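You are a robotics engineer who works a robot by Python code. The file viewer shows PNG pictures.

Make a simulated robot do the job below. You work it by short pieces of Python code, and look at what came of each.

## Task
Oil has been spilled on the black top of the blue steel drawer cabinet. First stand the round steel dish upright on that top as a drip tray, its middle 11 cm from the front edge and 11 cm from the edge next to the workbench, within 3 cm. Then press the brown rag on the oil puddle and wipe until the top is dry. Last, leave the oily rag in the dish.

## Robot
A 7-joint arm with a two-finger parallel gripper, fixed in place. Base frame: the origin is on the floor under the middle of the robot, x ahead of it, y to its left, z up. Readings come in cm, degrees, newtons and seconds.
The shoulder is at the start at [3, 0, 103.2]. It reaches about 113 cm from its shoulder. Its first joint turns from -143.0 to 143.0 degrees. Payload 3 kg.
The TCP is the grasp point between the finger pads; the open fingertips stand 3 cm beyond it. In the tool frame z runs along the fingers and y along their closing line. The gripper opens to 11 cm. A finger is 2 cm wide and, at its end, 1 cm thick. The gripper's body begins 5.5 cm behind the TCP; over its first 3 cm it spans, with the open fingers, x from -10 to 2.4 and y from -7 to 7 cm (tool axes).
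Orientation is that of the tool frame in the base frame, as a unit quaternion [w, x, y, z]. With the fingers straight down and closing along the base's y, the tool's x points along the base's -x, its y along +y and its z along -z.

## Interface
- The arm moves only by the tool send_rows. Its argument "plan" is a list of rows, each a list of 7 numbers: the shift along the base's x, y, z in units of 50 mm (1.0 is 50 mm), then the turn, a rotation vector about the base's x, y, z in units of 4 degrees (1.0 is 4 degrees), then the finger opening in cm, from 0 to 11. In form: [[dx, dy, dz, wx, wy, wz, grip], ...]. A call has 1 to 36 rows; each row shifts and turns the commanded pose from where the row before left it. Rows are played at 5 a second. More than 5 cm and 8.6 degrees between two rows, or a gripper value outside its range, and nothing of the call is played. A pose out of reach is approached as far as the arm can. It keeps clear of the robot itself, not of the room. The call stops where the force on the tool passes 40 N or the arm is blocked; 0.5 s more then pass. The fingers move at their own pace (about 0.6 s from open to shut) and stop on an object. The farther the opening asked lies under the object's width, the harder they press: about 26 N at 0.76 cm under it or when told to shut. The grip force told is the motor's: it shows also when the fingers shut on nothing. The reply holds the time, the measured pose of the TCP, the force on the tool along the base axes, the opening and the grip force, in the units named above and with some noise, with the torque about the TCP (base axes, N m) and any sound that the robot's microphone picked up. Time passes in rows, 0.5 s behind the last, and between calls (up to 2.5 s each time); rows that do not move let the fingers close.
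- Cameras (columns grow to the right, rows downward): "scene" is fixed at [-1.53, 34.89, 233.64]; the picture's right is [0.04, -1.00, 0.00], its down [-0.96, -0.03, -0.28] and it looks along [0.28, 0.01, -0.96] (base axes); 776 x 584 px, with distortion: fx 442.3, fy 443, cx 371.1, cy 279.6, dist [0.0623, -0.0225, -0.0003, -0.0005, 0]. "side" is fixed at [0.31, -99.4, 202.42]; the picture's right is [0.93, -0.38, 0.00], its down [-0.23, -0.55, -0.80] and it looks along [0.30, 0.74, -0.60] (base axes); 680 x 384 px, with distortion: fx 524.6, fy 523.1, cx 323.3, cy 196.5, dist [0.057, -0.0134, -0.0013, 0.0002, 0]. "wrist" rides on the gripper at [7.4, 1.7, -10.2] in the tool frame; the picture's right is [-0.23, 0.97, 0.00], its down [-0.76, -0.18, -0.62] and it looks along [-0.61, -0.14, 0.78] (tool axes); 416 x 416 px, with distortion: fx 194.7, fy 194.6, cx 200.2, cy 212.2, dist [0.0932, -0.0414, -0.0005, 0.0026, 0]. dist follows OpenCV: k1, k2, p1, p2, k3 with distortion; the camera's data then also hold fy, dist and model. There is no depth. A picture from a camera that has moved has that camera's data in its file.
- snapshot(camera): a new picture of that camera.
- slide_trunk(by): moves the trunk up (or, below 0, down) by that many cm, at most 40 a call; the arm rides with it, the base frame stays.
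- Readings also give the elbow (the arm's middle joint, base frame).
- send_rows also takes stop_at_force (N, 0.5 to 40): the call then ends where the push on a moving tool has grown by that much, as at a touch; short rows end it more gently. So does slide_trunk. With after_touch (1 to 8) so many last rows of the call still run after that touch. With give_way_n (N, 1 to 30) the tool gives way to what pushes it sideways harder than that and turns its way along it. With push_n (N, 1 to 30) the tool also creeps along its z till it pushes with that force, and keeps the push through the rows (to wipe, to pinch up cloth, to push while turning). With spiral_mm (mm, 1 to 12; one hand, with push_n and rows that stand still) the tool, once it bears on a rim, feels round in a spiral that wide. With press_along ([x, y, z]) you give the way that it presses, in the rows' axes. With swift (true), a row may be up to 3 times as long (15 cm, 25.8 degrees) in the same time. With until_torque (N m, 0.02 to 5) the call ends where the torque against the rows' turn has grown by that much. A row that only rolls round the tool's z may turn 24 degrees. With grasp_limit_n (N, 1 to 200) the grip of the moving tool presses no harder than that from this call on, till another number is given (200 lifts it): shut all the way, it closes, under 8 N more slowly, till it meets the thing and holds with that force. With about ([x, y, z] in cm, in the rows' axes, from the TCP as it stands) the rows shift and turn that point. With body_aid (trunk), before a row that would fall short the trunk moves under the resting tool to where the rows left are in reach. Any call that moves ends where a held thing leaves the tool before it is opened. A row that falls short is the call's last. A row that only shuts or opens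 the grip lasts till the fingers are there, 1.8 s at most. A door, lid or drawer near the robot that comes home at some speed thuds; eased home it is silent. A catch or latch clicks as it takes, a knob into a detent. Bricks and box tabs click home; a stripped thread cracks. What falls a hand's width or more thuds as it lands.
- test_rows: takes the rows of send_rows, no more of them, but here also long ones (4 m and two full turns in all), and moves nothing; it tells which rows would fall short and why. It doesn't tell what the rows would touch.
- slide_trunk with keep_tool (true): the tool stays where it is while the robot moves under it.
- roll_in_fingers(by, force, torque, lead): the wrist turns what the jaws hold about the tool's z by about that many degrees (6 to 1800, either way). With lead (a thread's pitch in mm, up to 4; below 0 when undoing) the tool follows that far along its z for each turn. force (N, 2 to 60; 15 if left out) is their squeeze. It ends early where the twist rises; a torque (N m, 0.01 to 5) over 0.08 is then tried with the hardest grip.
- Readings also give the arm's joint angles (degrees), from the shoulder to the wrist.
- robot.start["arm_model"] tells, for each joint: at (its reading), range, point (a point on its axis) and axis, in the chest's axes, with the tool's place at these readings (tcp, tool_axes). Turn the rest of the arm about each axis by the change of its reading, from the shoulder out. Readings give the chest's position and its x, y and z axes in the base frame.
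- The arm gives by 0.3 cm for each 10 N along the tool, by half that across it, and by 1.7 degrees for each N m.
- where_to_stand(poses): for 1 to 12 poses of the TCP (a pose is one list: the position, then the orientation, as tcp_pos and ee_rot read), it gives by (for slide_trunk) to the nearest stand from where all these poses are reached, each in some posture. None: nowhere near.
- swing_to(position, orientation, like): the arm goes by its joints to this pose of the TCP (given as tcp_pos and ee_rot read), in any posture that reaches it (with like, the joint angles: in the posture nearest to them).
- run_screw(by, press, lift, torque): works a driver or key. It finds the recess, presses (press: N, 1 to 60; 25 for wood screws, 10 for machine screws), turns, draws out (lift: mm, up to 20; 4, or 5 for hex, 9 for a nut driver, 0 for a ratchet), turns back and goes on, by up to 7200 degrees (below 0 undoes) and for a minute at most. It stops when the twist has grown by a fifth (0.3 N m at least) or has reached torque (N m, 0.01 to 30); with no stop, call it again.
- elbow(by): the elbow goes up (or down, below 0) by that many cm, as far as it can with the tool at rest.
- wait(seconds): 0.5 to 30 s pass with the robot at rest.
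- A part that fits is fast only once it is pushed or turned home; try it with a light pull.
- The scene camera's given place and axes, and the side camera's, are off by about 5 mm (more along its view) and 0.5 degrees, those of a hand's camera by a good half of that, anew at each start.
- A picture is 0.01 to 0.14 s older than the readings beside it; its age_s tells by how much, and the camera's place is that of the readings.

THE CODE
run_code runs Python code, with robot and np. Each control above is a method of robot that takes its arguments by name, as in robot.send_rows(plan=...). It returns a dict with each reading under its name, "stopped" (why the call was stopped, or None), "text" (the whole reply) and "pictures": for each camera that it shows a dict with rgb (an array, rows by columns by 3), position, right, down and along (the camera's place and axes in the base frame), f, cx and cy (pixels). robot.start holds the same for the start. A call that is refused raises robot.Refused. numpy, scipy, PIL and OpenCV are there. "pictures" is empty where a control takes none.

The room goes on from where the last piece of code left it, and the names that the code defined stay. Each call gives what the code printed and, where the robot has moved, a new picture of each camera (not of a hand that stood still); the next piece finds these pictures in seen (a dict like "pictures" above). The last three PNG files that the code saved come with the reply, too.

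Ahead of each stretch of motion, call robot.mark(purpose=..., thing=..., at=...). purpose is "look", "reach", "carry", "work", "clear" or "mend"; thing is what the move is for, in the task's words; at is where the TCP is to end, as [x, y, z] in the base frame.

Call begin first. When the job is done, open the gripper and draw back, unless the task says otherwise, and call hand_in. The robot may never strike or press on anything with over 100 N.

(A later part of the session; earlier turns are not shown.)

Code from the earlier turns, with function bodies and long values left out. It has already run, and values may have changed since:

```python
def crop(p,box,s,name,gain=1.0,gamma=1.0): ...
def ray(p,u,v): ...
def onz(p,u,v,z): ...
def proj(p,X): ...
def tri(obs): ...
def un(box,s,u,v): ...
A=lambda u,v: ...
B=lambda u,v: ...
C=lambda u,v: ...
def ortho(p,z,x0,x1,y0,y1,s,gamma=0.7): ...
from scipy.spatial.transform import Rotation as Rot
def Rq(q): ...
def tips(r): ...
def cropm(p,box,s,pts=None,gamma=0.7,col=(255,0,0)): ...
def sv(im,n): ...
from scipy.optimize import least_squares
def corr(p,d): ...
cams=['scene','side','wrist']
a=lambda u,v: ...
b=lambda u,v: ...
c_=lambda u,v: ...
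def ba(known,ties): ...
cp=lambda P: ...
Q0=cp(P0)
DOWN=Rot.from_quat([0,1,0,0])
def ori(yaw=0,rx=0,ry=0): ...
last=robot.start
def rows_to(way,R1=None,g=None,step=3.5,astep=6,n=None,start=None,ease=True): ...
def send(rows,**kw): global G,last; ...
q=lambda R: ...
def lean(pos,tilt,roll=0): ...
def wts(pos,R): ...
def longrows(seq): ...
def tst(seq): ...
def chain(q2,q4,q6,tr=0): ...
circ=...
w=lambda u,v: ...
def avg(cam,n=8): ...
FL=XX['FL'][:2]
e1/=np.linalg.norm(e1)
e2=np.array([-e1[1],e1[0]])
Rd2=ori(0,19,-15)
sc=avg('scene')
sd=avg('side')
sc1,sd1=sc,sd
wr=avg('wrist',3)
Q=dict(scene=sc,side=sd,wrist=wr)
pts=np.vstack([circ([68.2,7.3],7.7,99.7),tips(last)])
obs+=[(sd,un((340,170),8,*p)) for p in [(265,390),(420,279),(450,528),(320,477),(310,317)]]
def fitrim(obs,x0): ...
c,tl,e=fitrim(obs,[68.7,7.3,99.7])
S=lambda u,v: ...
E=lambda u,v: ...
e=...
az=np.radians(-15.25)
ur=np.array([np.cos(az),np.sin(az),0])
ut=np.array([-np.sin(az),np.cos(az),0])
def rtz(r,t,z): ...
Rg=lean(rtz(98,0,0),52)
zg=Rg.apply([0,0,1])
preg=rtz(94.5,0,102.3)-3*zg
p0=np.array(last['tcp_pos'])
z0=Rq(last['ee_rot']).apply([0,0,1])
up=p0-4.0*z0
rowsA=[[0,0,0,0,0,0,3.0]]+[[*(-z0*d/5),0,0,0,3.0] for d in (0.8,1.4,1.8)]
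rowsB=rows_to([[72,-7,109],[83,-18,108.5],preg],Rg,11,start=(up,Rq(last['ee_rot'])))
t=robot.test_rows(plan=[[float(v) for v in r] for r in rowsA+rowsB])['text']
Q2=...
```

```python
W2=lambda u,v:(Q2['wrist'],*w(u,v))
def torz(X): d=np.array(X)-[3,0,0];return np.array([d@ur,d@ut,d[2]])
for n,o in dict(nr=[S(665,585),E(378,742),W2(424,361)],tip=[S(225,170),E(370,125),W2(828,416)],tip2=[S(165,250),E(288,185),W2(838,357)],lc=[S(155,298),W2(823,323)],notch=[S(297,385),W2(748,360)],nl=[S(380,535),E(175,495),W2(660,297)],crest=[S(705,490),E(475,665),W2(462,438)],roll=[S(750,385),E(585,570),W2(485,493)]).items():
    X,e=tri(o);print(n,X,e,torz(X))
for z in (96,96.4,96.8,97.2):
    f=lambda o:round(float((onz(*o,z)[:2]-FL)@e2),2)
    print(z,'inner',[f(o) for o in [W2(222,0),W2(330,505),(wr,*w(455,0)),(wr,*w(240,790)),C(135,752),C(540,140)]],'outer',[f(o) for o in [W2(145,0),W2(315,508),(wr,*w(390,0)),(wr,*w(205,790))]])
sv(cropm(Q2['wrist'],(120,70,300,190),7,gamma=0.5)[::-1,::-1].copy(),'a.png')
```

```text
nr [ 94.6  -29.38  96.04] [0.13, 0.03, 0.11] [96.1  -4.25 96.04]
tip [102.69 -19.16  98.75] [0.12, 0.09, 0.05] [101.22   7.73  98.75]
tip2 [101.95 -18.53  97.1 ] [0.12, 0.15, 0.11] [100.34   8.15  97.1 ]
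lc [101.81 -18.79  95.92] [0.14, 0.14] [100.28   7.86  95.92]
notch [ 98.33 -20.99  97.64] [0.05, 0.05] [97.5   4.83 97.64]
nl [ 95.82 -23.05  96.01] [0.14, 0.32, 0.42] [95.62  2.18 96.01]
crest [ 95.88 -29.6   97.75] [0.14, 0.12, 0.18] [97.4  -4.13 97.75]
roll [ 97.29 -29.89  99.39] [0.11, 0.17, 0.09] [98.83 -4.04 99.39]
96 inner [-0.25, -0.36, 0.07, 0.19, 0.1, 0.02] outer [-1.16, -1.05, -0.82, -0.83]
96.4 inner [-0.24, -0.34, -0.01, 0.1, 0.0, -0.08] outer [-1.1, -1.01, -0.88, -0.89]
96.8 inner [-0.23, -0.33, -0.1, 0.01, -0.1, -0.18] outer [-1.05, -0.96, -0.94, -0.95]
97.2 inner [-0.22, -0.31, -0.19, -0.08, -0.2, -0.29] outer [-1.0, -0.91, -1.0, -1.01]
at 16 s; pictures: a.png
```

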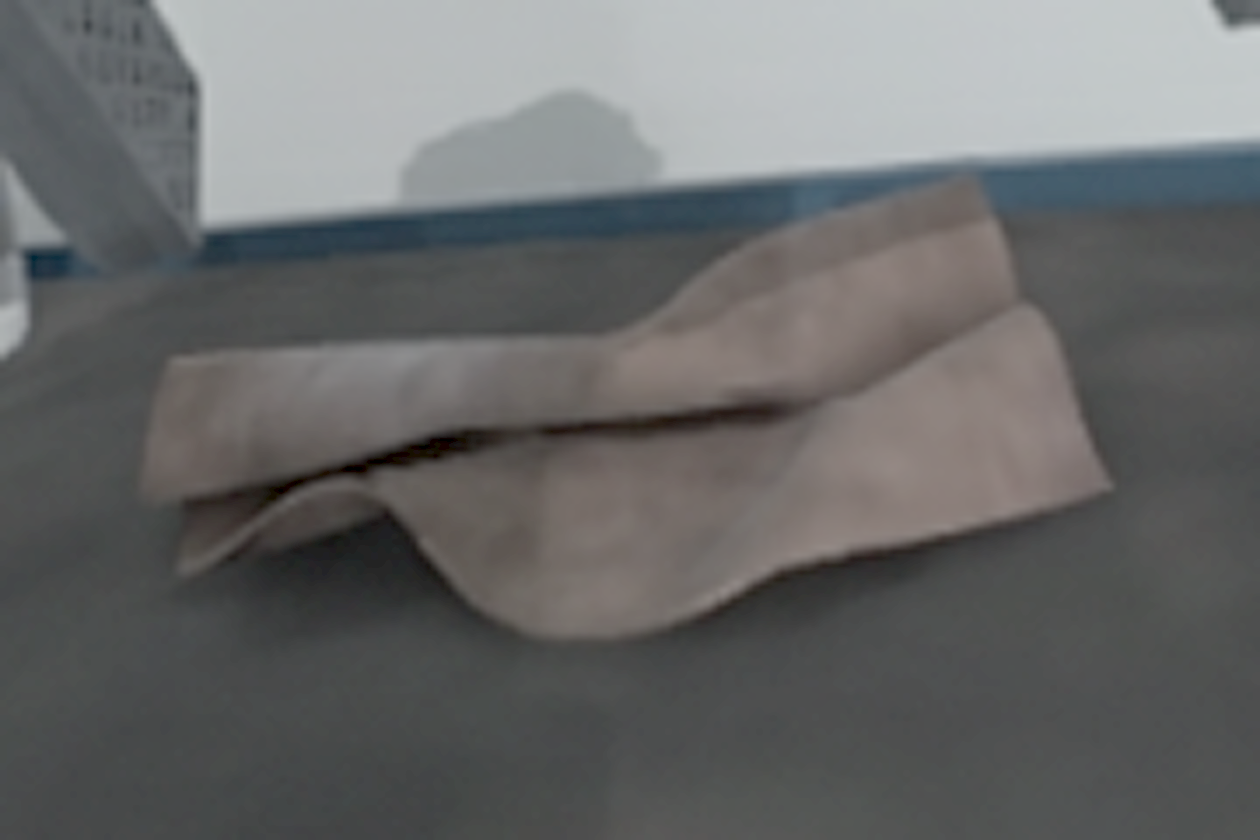

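```python
def yt(azd,t): return Rot.from_euler('z',azd,degrees=True)*Rot.from_euler('y',-t,degrees=True)*DOWN
cr=np.array([-0.23,0.97,0]);cd=np.array([-0.76,-0.18,-0.62]);ca=np.array([-0.61,-0.14,0.78]);c0=np.array([7.4,1.7,-10.2])
CAM=np.array([c0+a*cr+b*cd+c*ca for a in np.linspace(-1.4,1.4,5) for b in np.linspace(-1.4,1.4,5) for c in np.linspace(-2.7,0.1,5)]+[[x,x*0.23+dy,-11.5+dz] for x in np.linspace(3,8,6) for dy in(-.7,.7) for dz in(-.7,.7)])
BODY=np.array([[2.4,y,z] for y in np.linspace(-7,7,15) for z in np.linspace(-10,-5.5,4)])
def clear(tcp,R,pts=np.vstack([CAM,BODY])):
    X=tcp+R.apply(pts);b=(X[:,:2]-FL)@e2;z=X[:,2]
    def dbox(b0,b1,z1): 
        db=np.maximum(b0-b,b-b1);dz=z-z1
        return np.where((db<0)&(dz<0),np.maximum(db,dz),np.hypot(np.maximum(db,0),np.maximum(dz,0)))
    return round(float(min(dbox(-1.05,0,96.95).min(),dbox(-1,45,95.8).min(),dbox(-5,0,91.5).min())),2)
print(tri([(Q0['side'],*un((340,140),4,938,735)),W2(175,366)]),tri([(Q0['side'],*un((340,140),4,86,495)),(Q0['wrist'],*un((100,0),3,403,168))]))
for azd in (-15,0,8,15):
    for t in (52,58,64,70):
        R=yt(azd,t);z=R.apply([0,0,1]);lo,hi=94,102
        for i in range(5):
            m=(lo+hi)/2;tcp=np.array([m,-25.7,95.95+np.sin(np.radians(t))])-3*z
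            ok=tst([(tcp+[-2,0,3],R),(tcp,R)]).startswith('every')
            lo,hi=(m,hi) if ok else (lo,m)
        print(azd,t,lo,clear(np.array([lo-.2,-25.7,95.95+np.sin(np.radians(t))])-3*z,R))
```

```text
(array([ 94.73, -40.08,  92.55]), [0.12, 0.12]) (array([53.34,  1.18, 92.36]), [0.15, 0.15])
-15 52 98.0 0.46
-15 58 99.5 -0.2
-15 64 100.5 -2.0
-15 70 101.25 -3.62
0 52 97.0 0.88
0 58 98.25 -0.46
0 64 99.5 -1.13
0 70 100.25 -2.38
8 52 95.75 2.48
8 58 97.0 1.44
8 64 98.0 0.64
8 70 98.75 -0.11
15 52 94.25 3.13
15 58 95.5 2.32
15 64 96.25 1.47
15 70 96.75 0.59
at 16 s; pictures: scene, wrist, side
```

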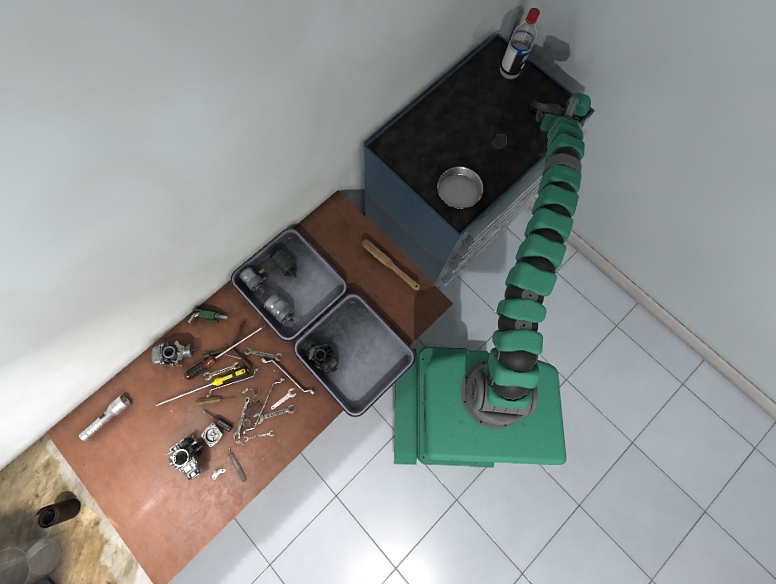

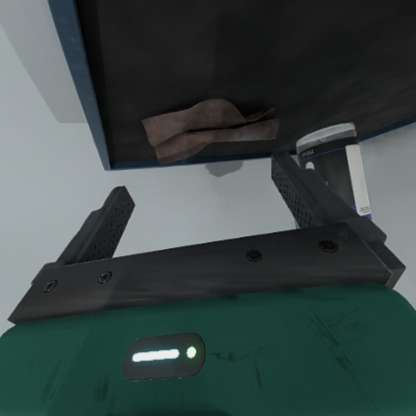

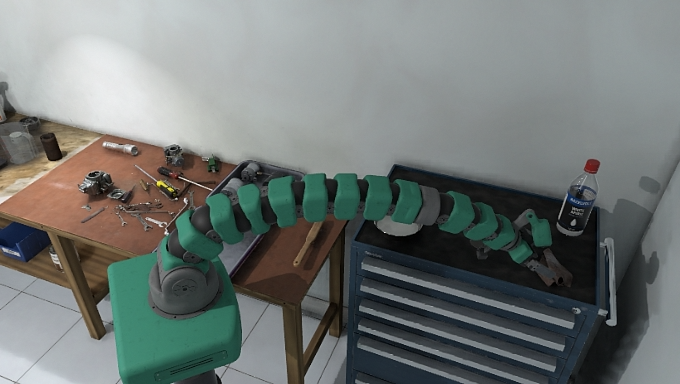

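```python
Rg=yt(-4,53.5);zg=Rg.apply([0,0,1])
for x in (97.8,97.7,97.6,97.5,97.4,97.3):
    gr=np.array([x,-25.5,96.8])-3*zg
    rows=rows_to([gr+[-0.9,0.2,2.5],gr],Rg,11,n=8)
    t=robot.test_rows(plan=[[float(v) for v in r] for r in rows])['text']
    if t.startswith('every'): break
print(x,t,gr,clear(gr,Rg))
if t.startswith('every'):
    robot.mark(purpose='reach',thing='brown rag',at=[float(v) for v in gr])
    send(rows,stop_at_force=4)
    print(tips(last))
    Q3={k:avg(k,4) for k in cams};r3=last
    sv(cropm(Q3['wrist'],(0,0,416,300),3,tips(last),gamma=0.55)[::-1,::-1].copy(),'a.png')
    sv(cropm(Q3['side'],(460,190,620,320),7,np.vstack([tips(last),Q3['wrist']['position']])),'b.png')
    sv(cropm(Q3['scene'],(490,70,620,200),8,tips(last)),'c.png')
```

```text
97.8 every row is in reach [ 95.39 -25.33  98.58] 0.25
time: 19.7
tcp_pos: [95.4, -25.21, 98.63]
ee_rot: [0.45, 0.032, 0.892, -0.018]
contact_force: [0.1, 0.4, 0.0]
wrist_torque: [0.0, 0.04, -0.01]
grip_width: 11.0
finger_force: 0.0
joint angles: [15.9, 35.1, 1.8, -5.5, 18.0, 15.1, -21.4]
elbow: [53.26, -16.33, 112.75]
joints allow a turn about the tool's z of: [190.0, -150.0]
trunk travel left (down, up): [-41.0, 8.0]
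chest position: [0.09, 0.02, 111.58]
chest axes: [[1.0, -0.0001, -0.0009], [0.0001, 1.0, 0.0], [0.0009, 0.0, 1.0]]
stopped in row 8: the force on the tool changed by as much as was asked; the commanded pose now lies on the row's line, as far along as the tool got
[[ 98.8  -19.95  97.63]
 [ 98.88 -18.95  97.63]
 [ 97.62 -19.87  96.02]
 [ 97.69 -18.87  96.02]
 [ 98.   -30.92  97.67]
 [ 97.92 -31.92  97.67]
 [ 96.81 -30.84  96.06]
 [ 96.74 -31.83  96.06]]
at 20 s; pictures: scene, wrist, side, a.png, b.png, c.png
```

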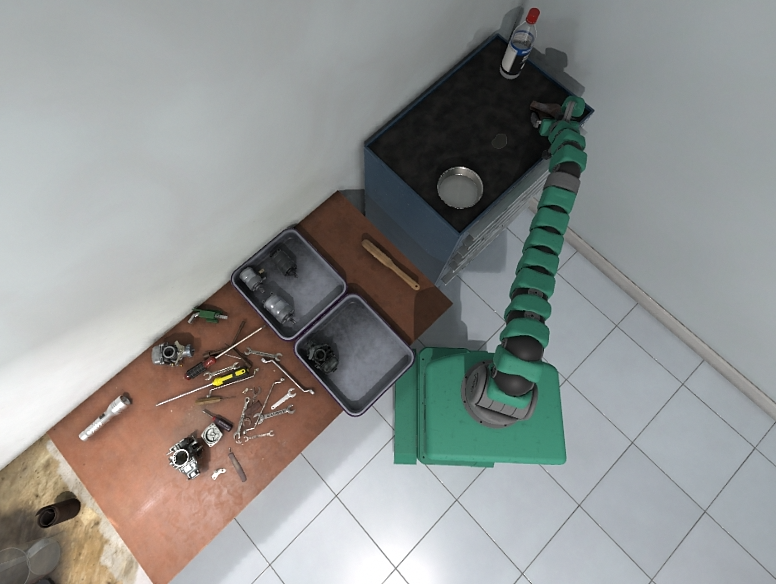

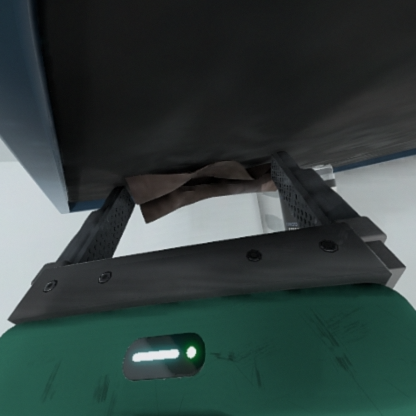

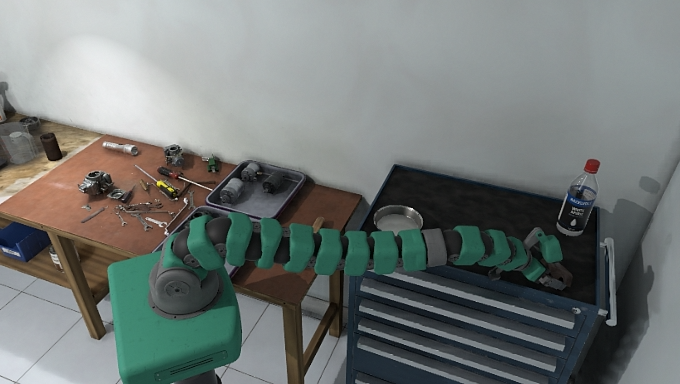

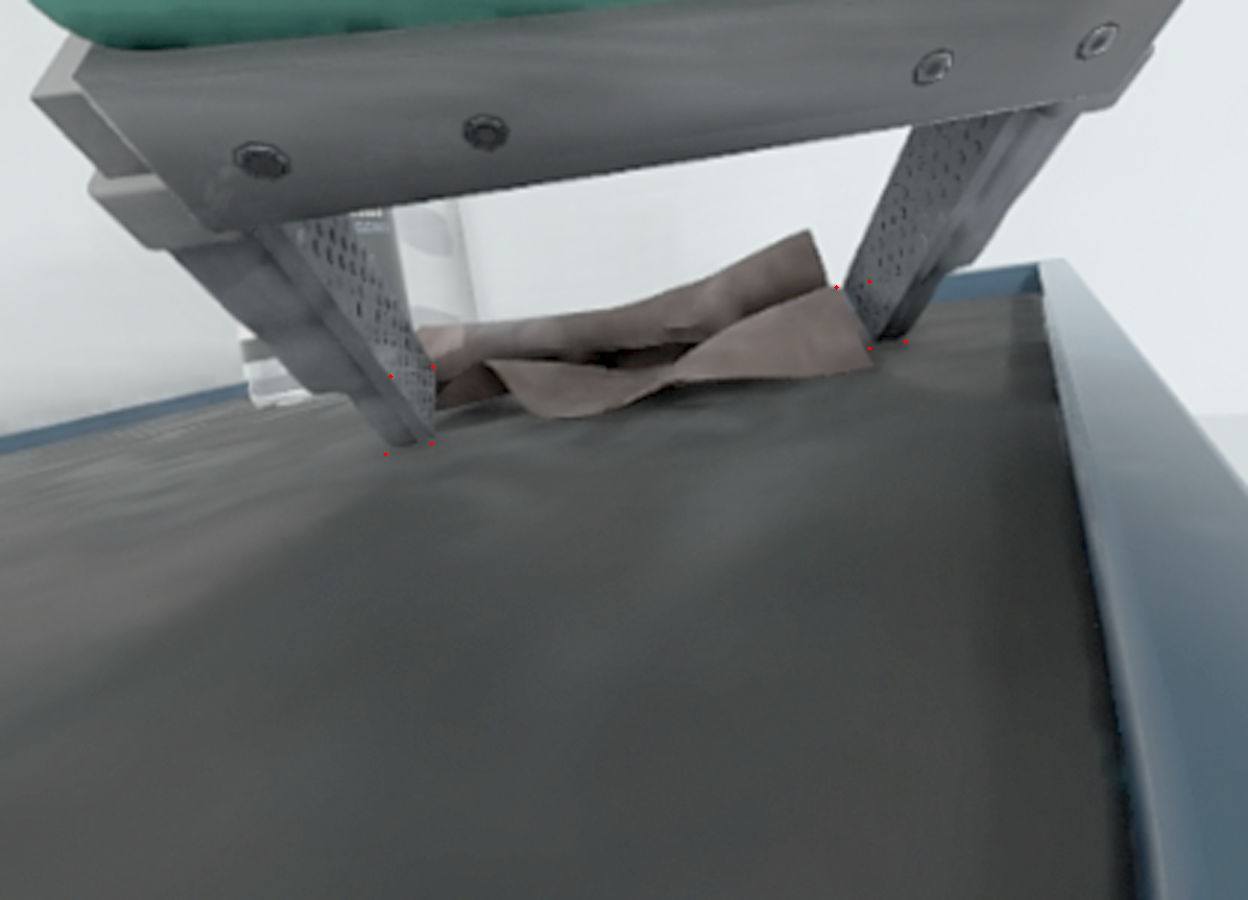

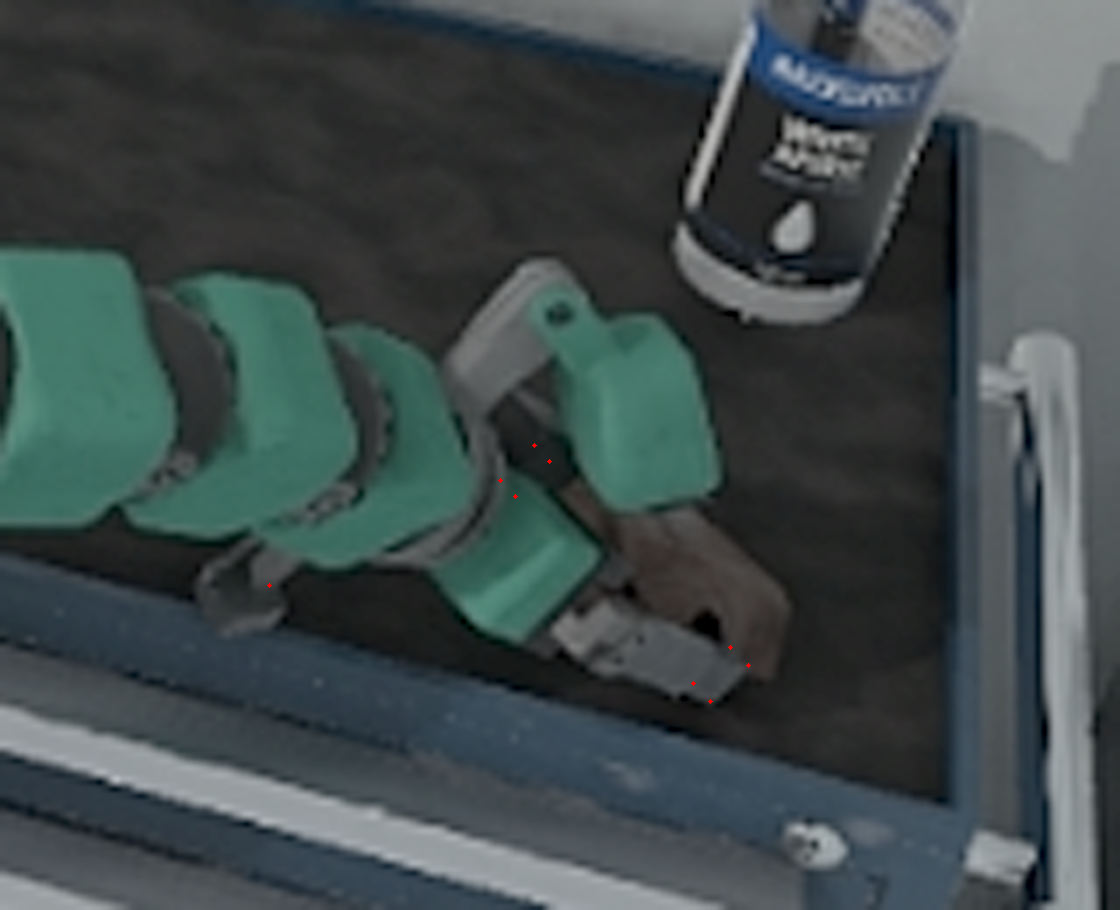

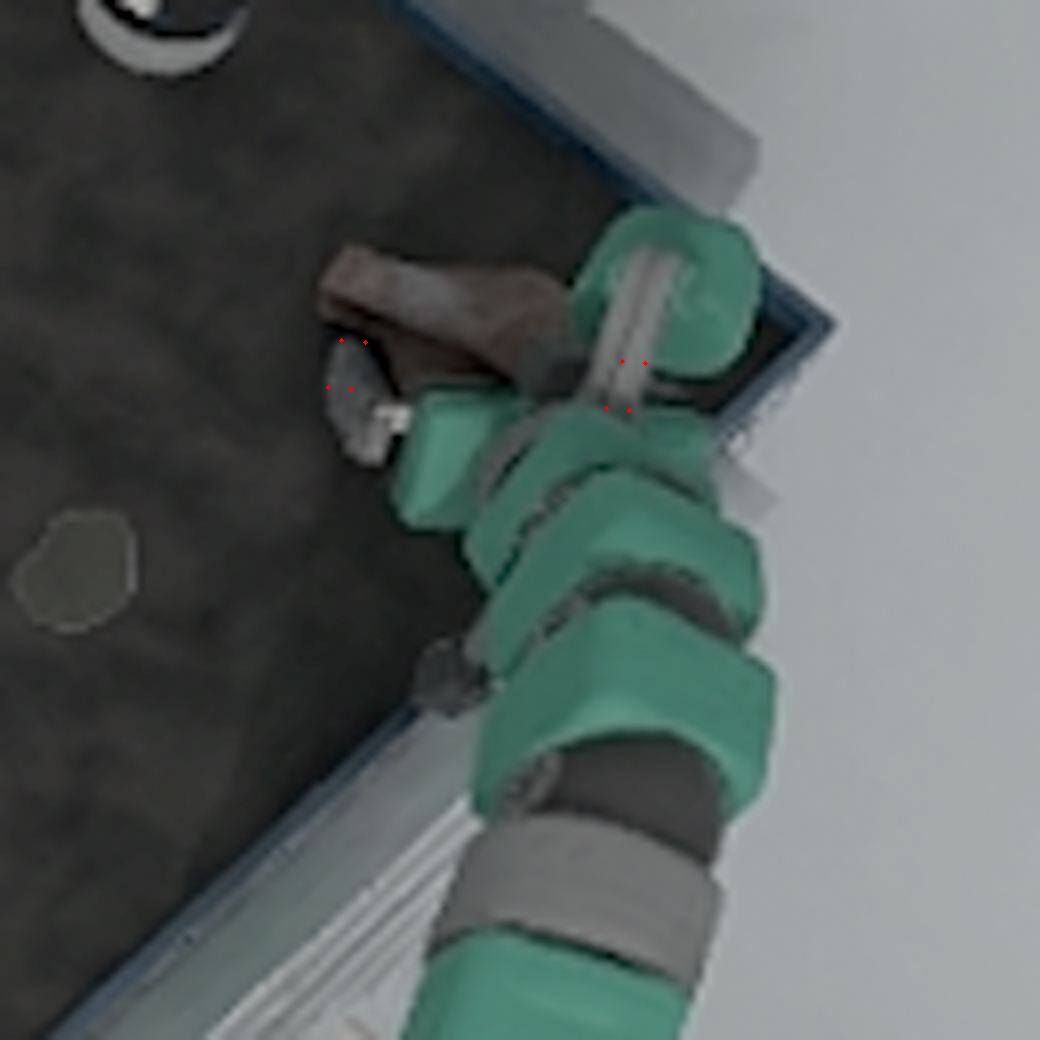

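```python
send([[0,0,0,0,0,0,g] for g in (10,9.3,8.7,8.0)],grasp_limit_n=10)
def look(n=4,sb=(460,190,620,320),cb=(490,70,620,200)):
    Q={k:avg(k,n) for k in cams}
    sv(cropm(Q['wrist'],(0,0,416,300),3,None,gamma=0.55)[::-1,::-1].copy(),'a.png')
    sv(cropm(Q['side'],sb,1100//(sb[2]-sb[0]),tips(last),gamma=0.6),'b.png')
    sv(cropm(Q['scene'],cb,1050//(cb[2]-cb[0]),tips(last),gamma=0.6),'c.png')
    return Q
Q4=look()
```

```text
time: 22.0
tcp_pos: [95.43, -25.24, 98.57]
ee_rot: [0.449, 0.035, 0.893, -0.019]
contact_force: [-0.5, 0.2, -1.1]
mean force: [-0.18, 0.04, 0.33]
wrist_torque: [0.02, -0.03, -0.04]
grip_width: 7.9
finger_force: 0.0
joint angles: [14.1, 34.6, 3.1, -4.8, 19.0, 14.8, -22.0]
elbow: [53.74, -16.29, 112.97]
joints allow a turn about the tool's z of: [190.0, -150.0]
trunk travel left (down, up): [-41.0, 8.0]
chest position: [0.16, -0.13, 111.03]
chest axes: [[1.0, 0.0, -0.0009], [0.0, 1.0, 0.0001], [0.0009, -0.0001, 1.0]]
at 22 s; pictures: scene, wrist, side, a.png, b.png, c.png
```

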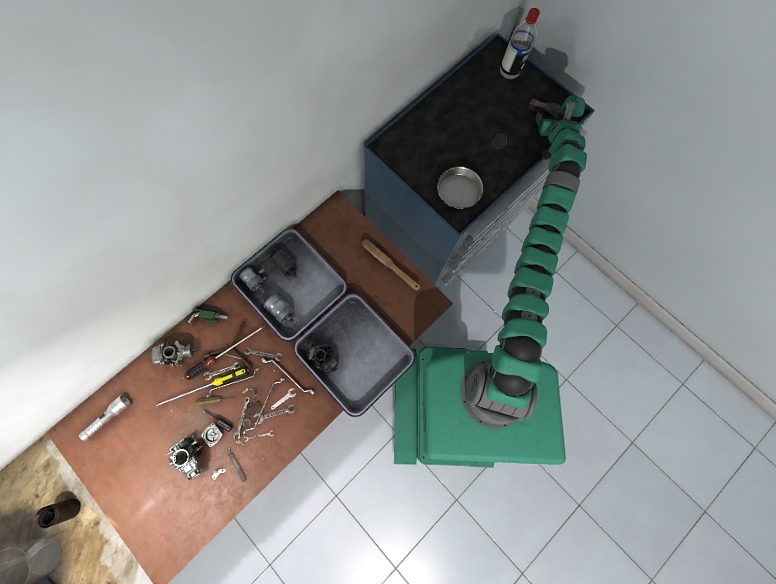

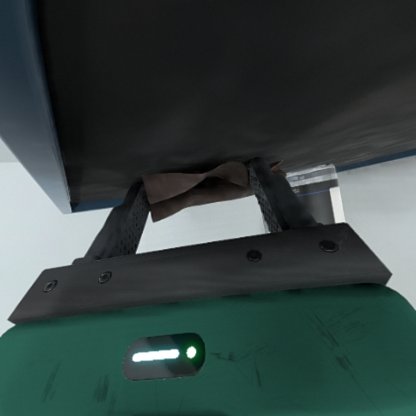

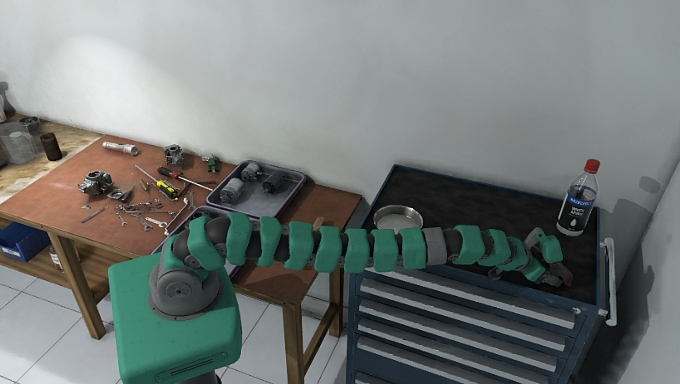

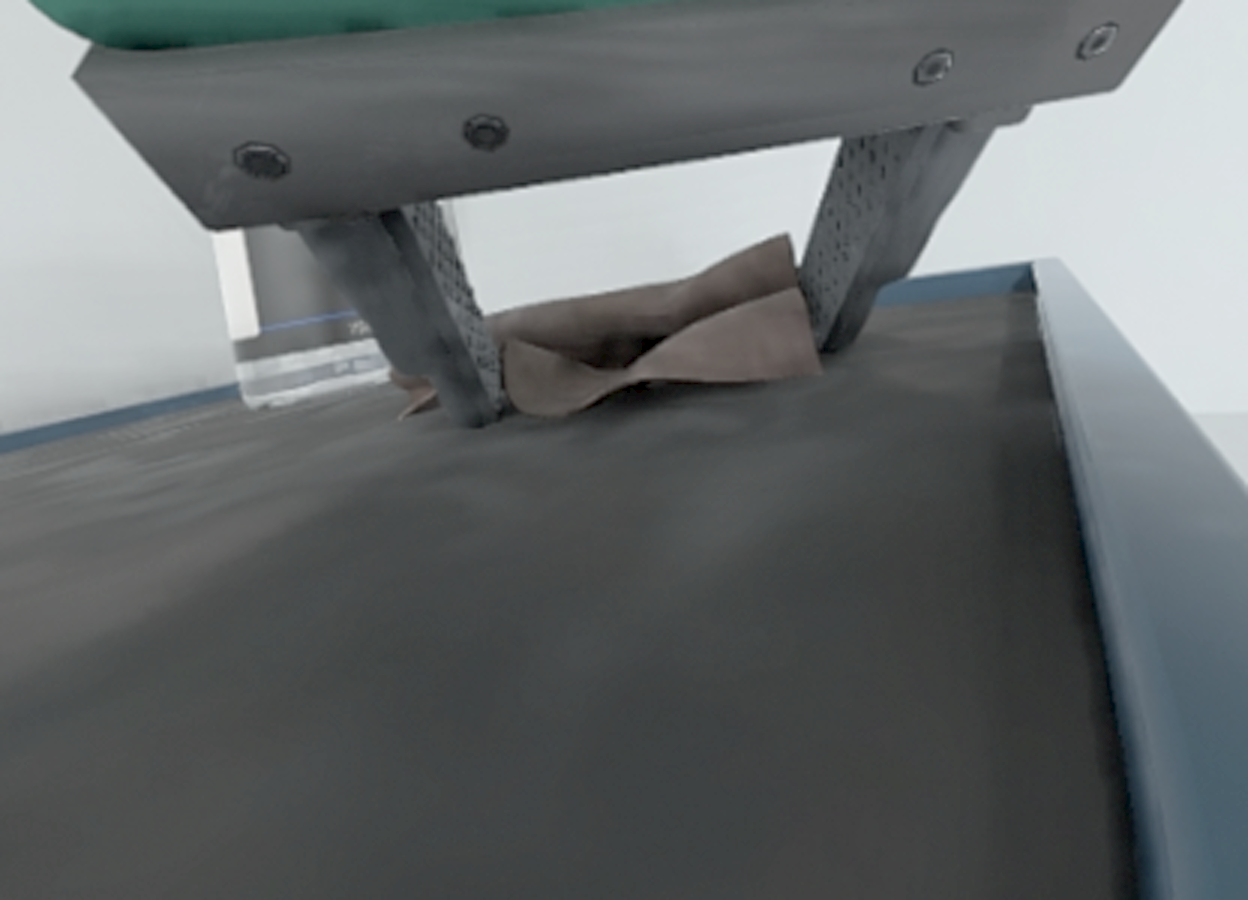

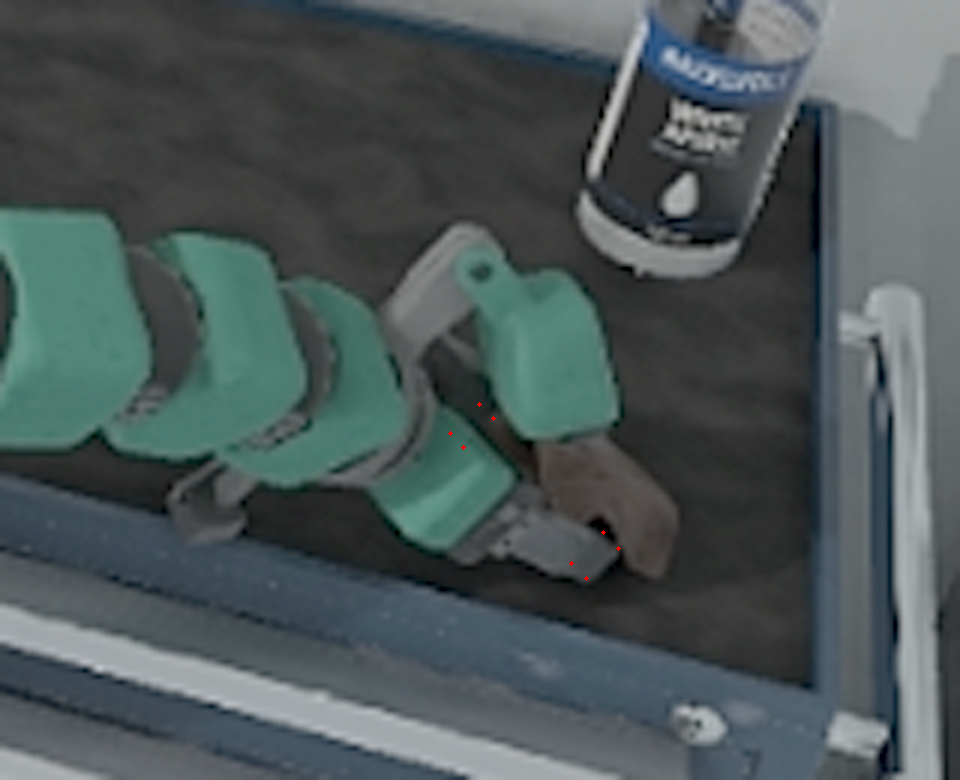

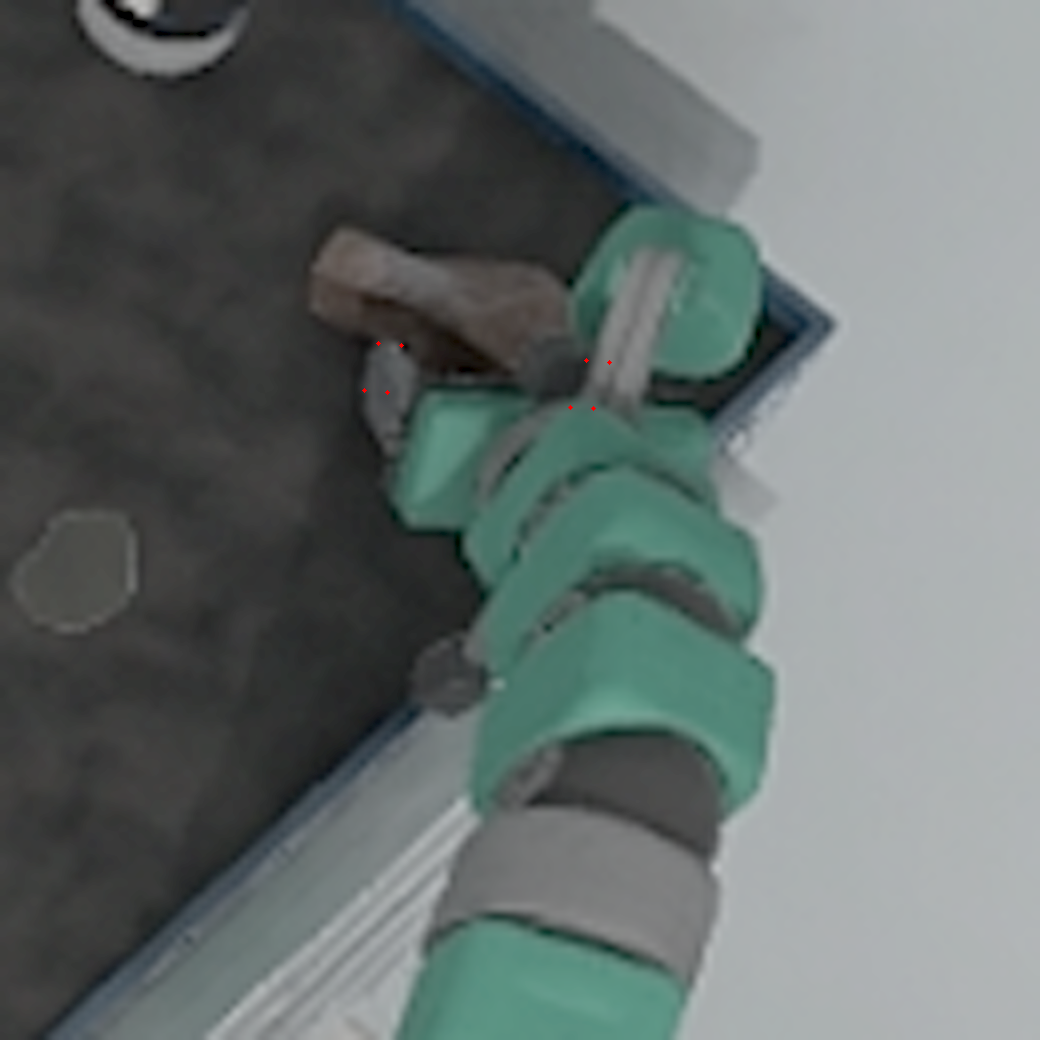

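```python
send([[0,0,0,0,0,0,g] for g in (6.5,5,3.5,2,0,0)],grasp_limit_n=200)
Q4=look()
```

```text
time: 26.0
tcp_pos: [95.44, -25.24, 98.61]
ee_rot: [0.45, 0.035, 0.892, -0.018]
contact_force: [-1.0, 0.0, 0.1]
mean force: [-0.19, 0.06, 0.59]
wrist_torque: [-0.03, -0.01, 0.02]
grip_width: 0.29
finger_force: 25.9
joint angles: [14.6, 34.6, 2.8, -4.7, 19.1, 14.7, -22.3]
elbow: [53.54, -16.49, 112.95]
joints allow a turn about the tool's z of: [190.0, -150.0]
trunk travel left (down, up): [-40.6, 8.4]
chest position: [0.16, -0.12, 111.06]
chest axes: [[1.0, 0.0, -0.0009], [0.0, 1.0, 0.0], [0.0009, 0.0, 1.0]]
at 26 s; pictures: scene, wrist, side, a.png, b.png, c.png
```

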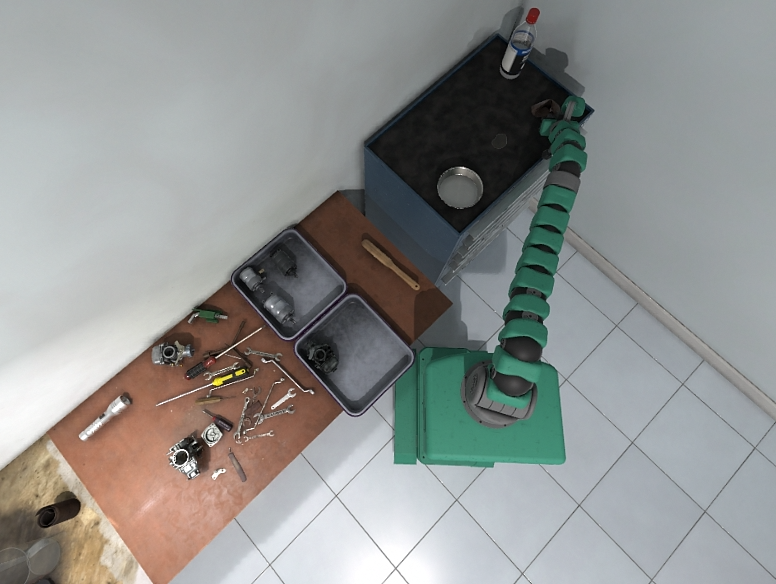

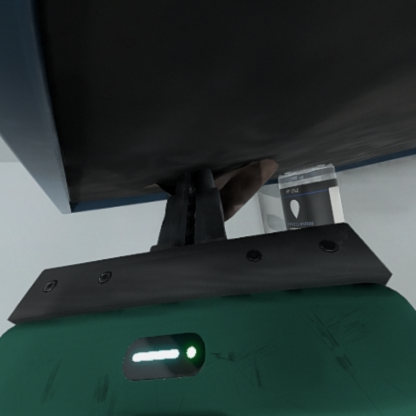

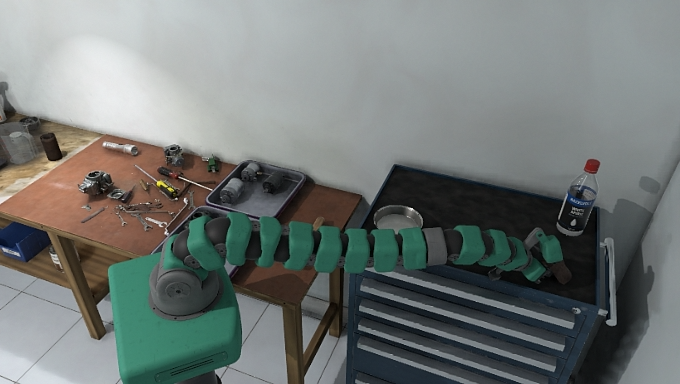

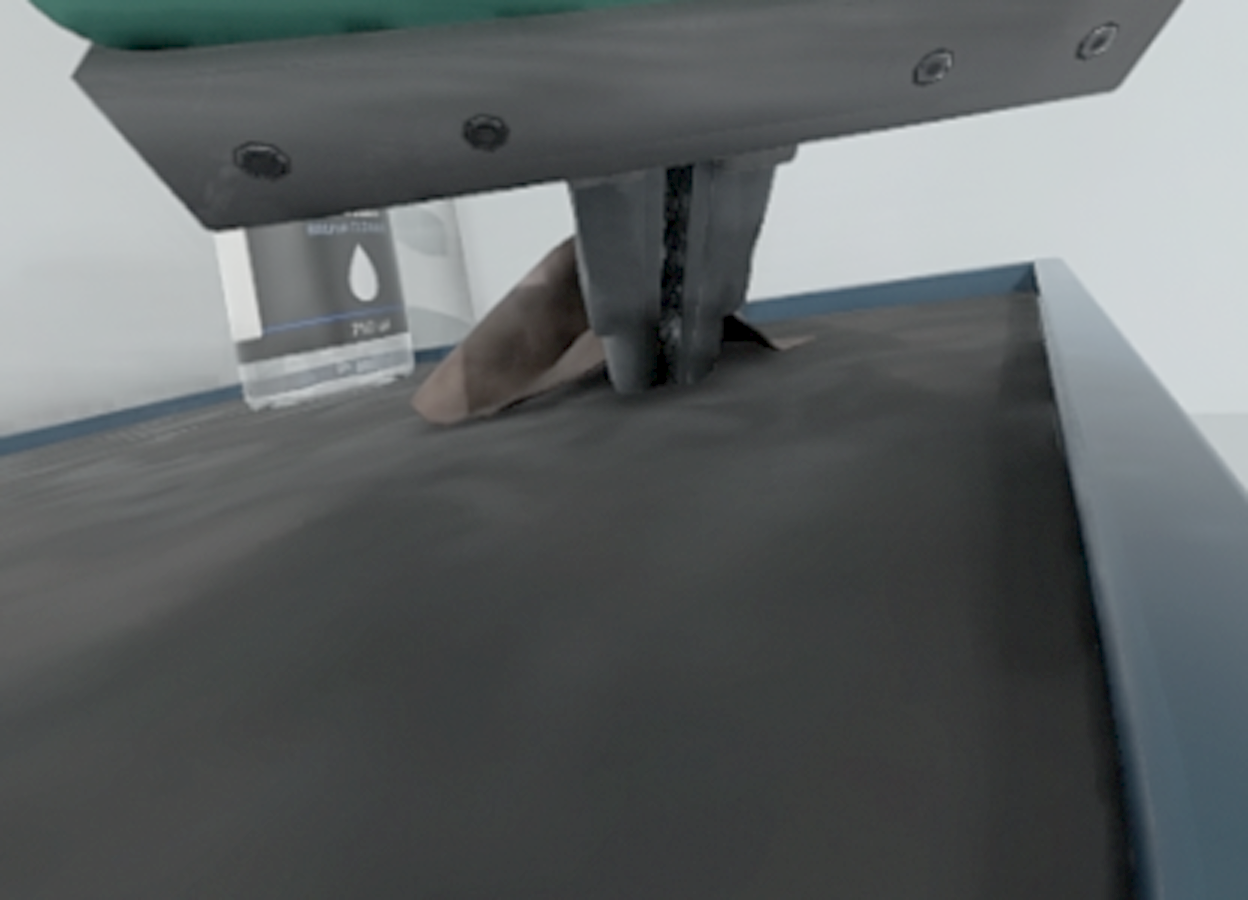

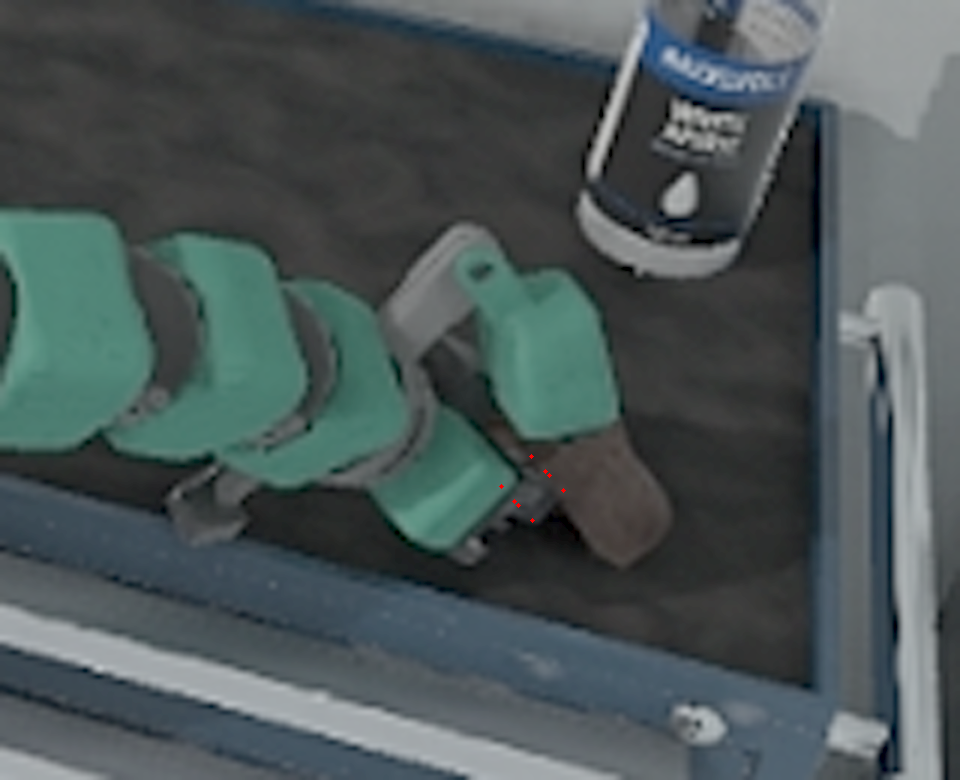

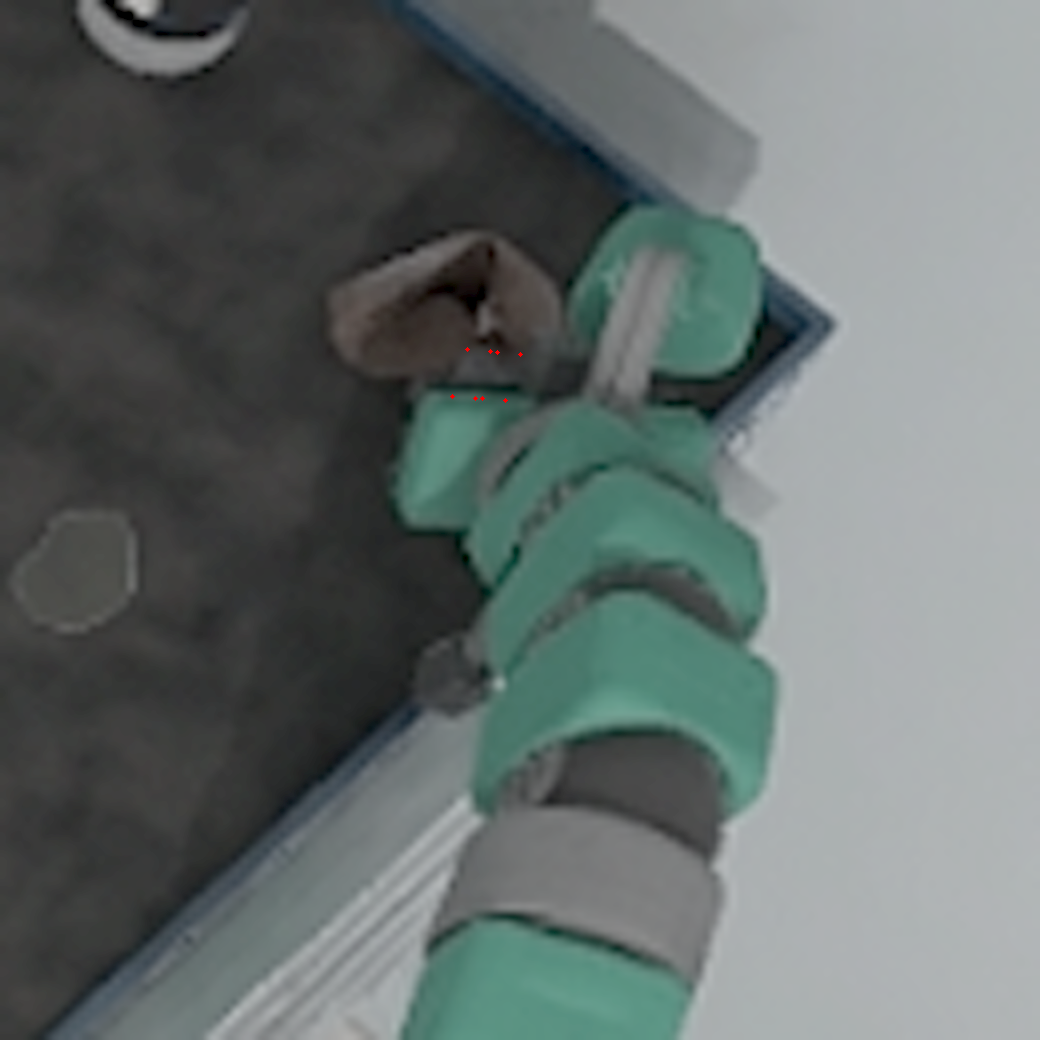

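```python
Rc=yt(-3,46);zc=Rc.apply([0,0,1])
e=np.array([92.5,-21.5,99.5])-3*zc
p0=np.array(last['tcp_pos'])
rows=rows_to([p0+[-1.5,0.4,1.2],e],Rc,0,n=7)
t=robot.test_rows(plan=[[float(v) for v in r] for r in rows])['text'];print(t)
if t.startswith('every'):
    robot.mark(purpose='carry',thing='brown rag',at=[86.5,-7.6,100.0])
    send(rows)
    Q5=look()
```

```text
every row is in reach
time: 28.2
tcp_pos: [90.23, -21.35, 101.71]
ee_rot: [0.394, 0.024, 0.919, -0.013]
contact_force: [-1.5, -0.1, 0.7]
wrist_torque: [0.01, 0.05, 0.0]
grip_width: 0.29
finger_force: 25.7
joint angles: [-0.8, 25.8, 12.3, 6.6, 19.7, 10.8, -34.8]
elbow: [51.95, -12.53, 125.93]
joints allow a turn about the tool's z of: [200.0, -170.0]
trunk travel left (down, up): [-40.6, 8.4]
chest position: [-0.0, -0.02, 111.01]
chest axes: [[1.0, 0.0, 0.0], [0.0, 1.0, 0.0002], [0.0, -0.0002, 1.0]]
at 29 s; pictures: scene, wrist, side, a.png, b.png, c.png
```

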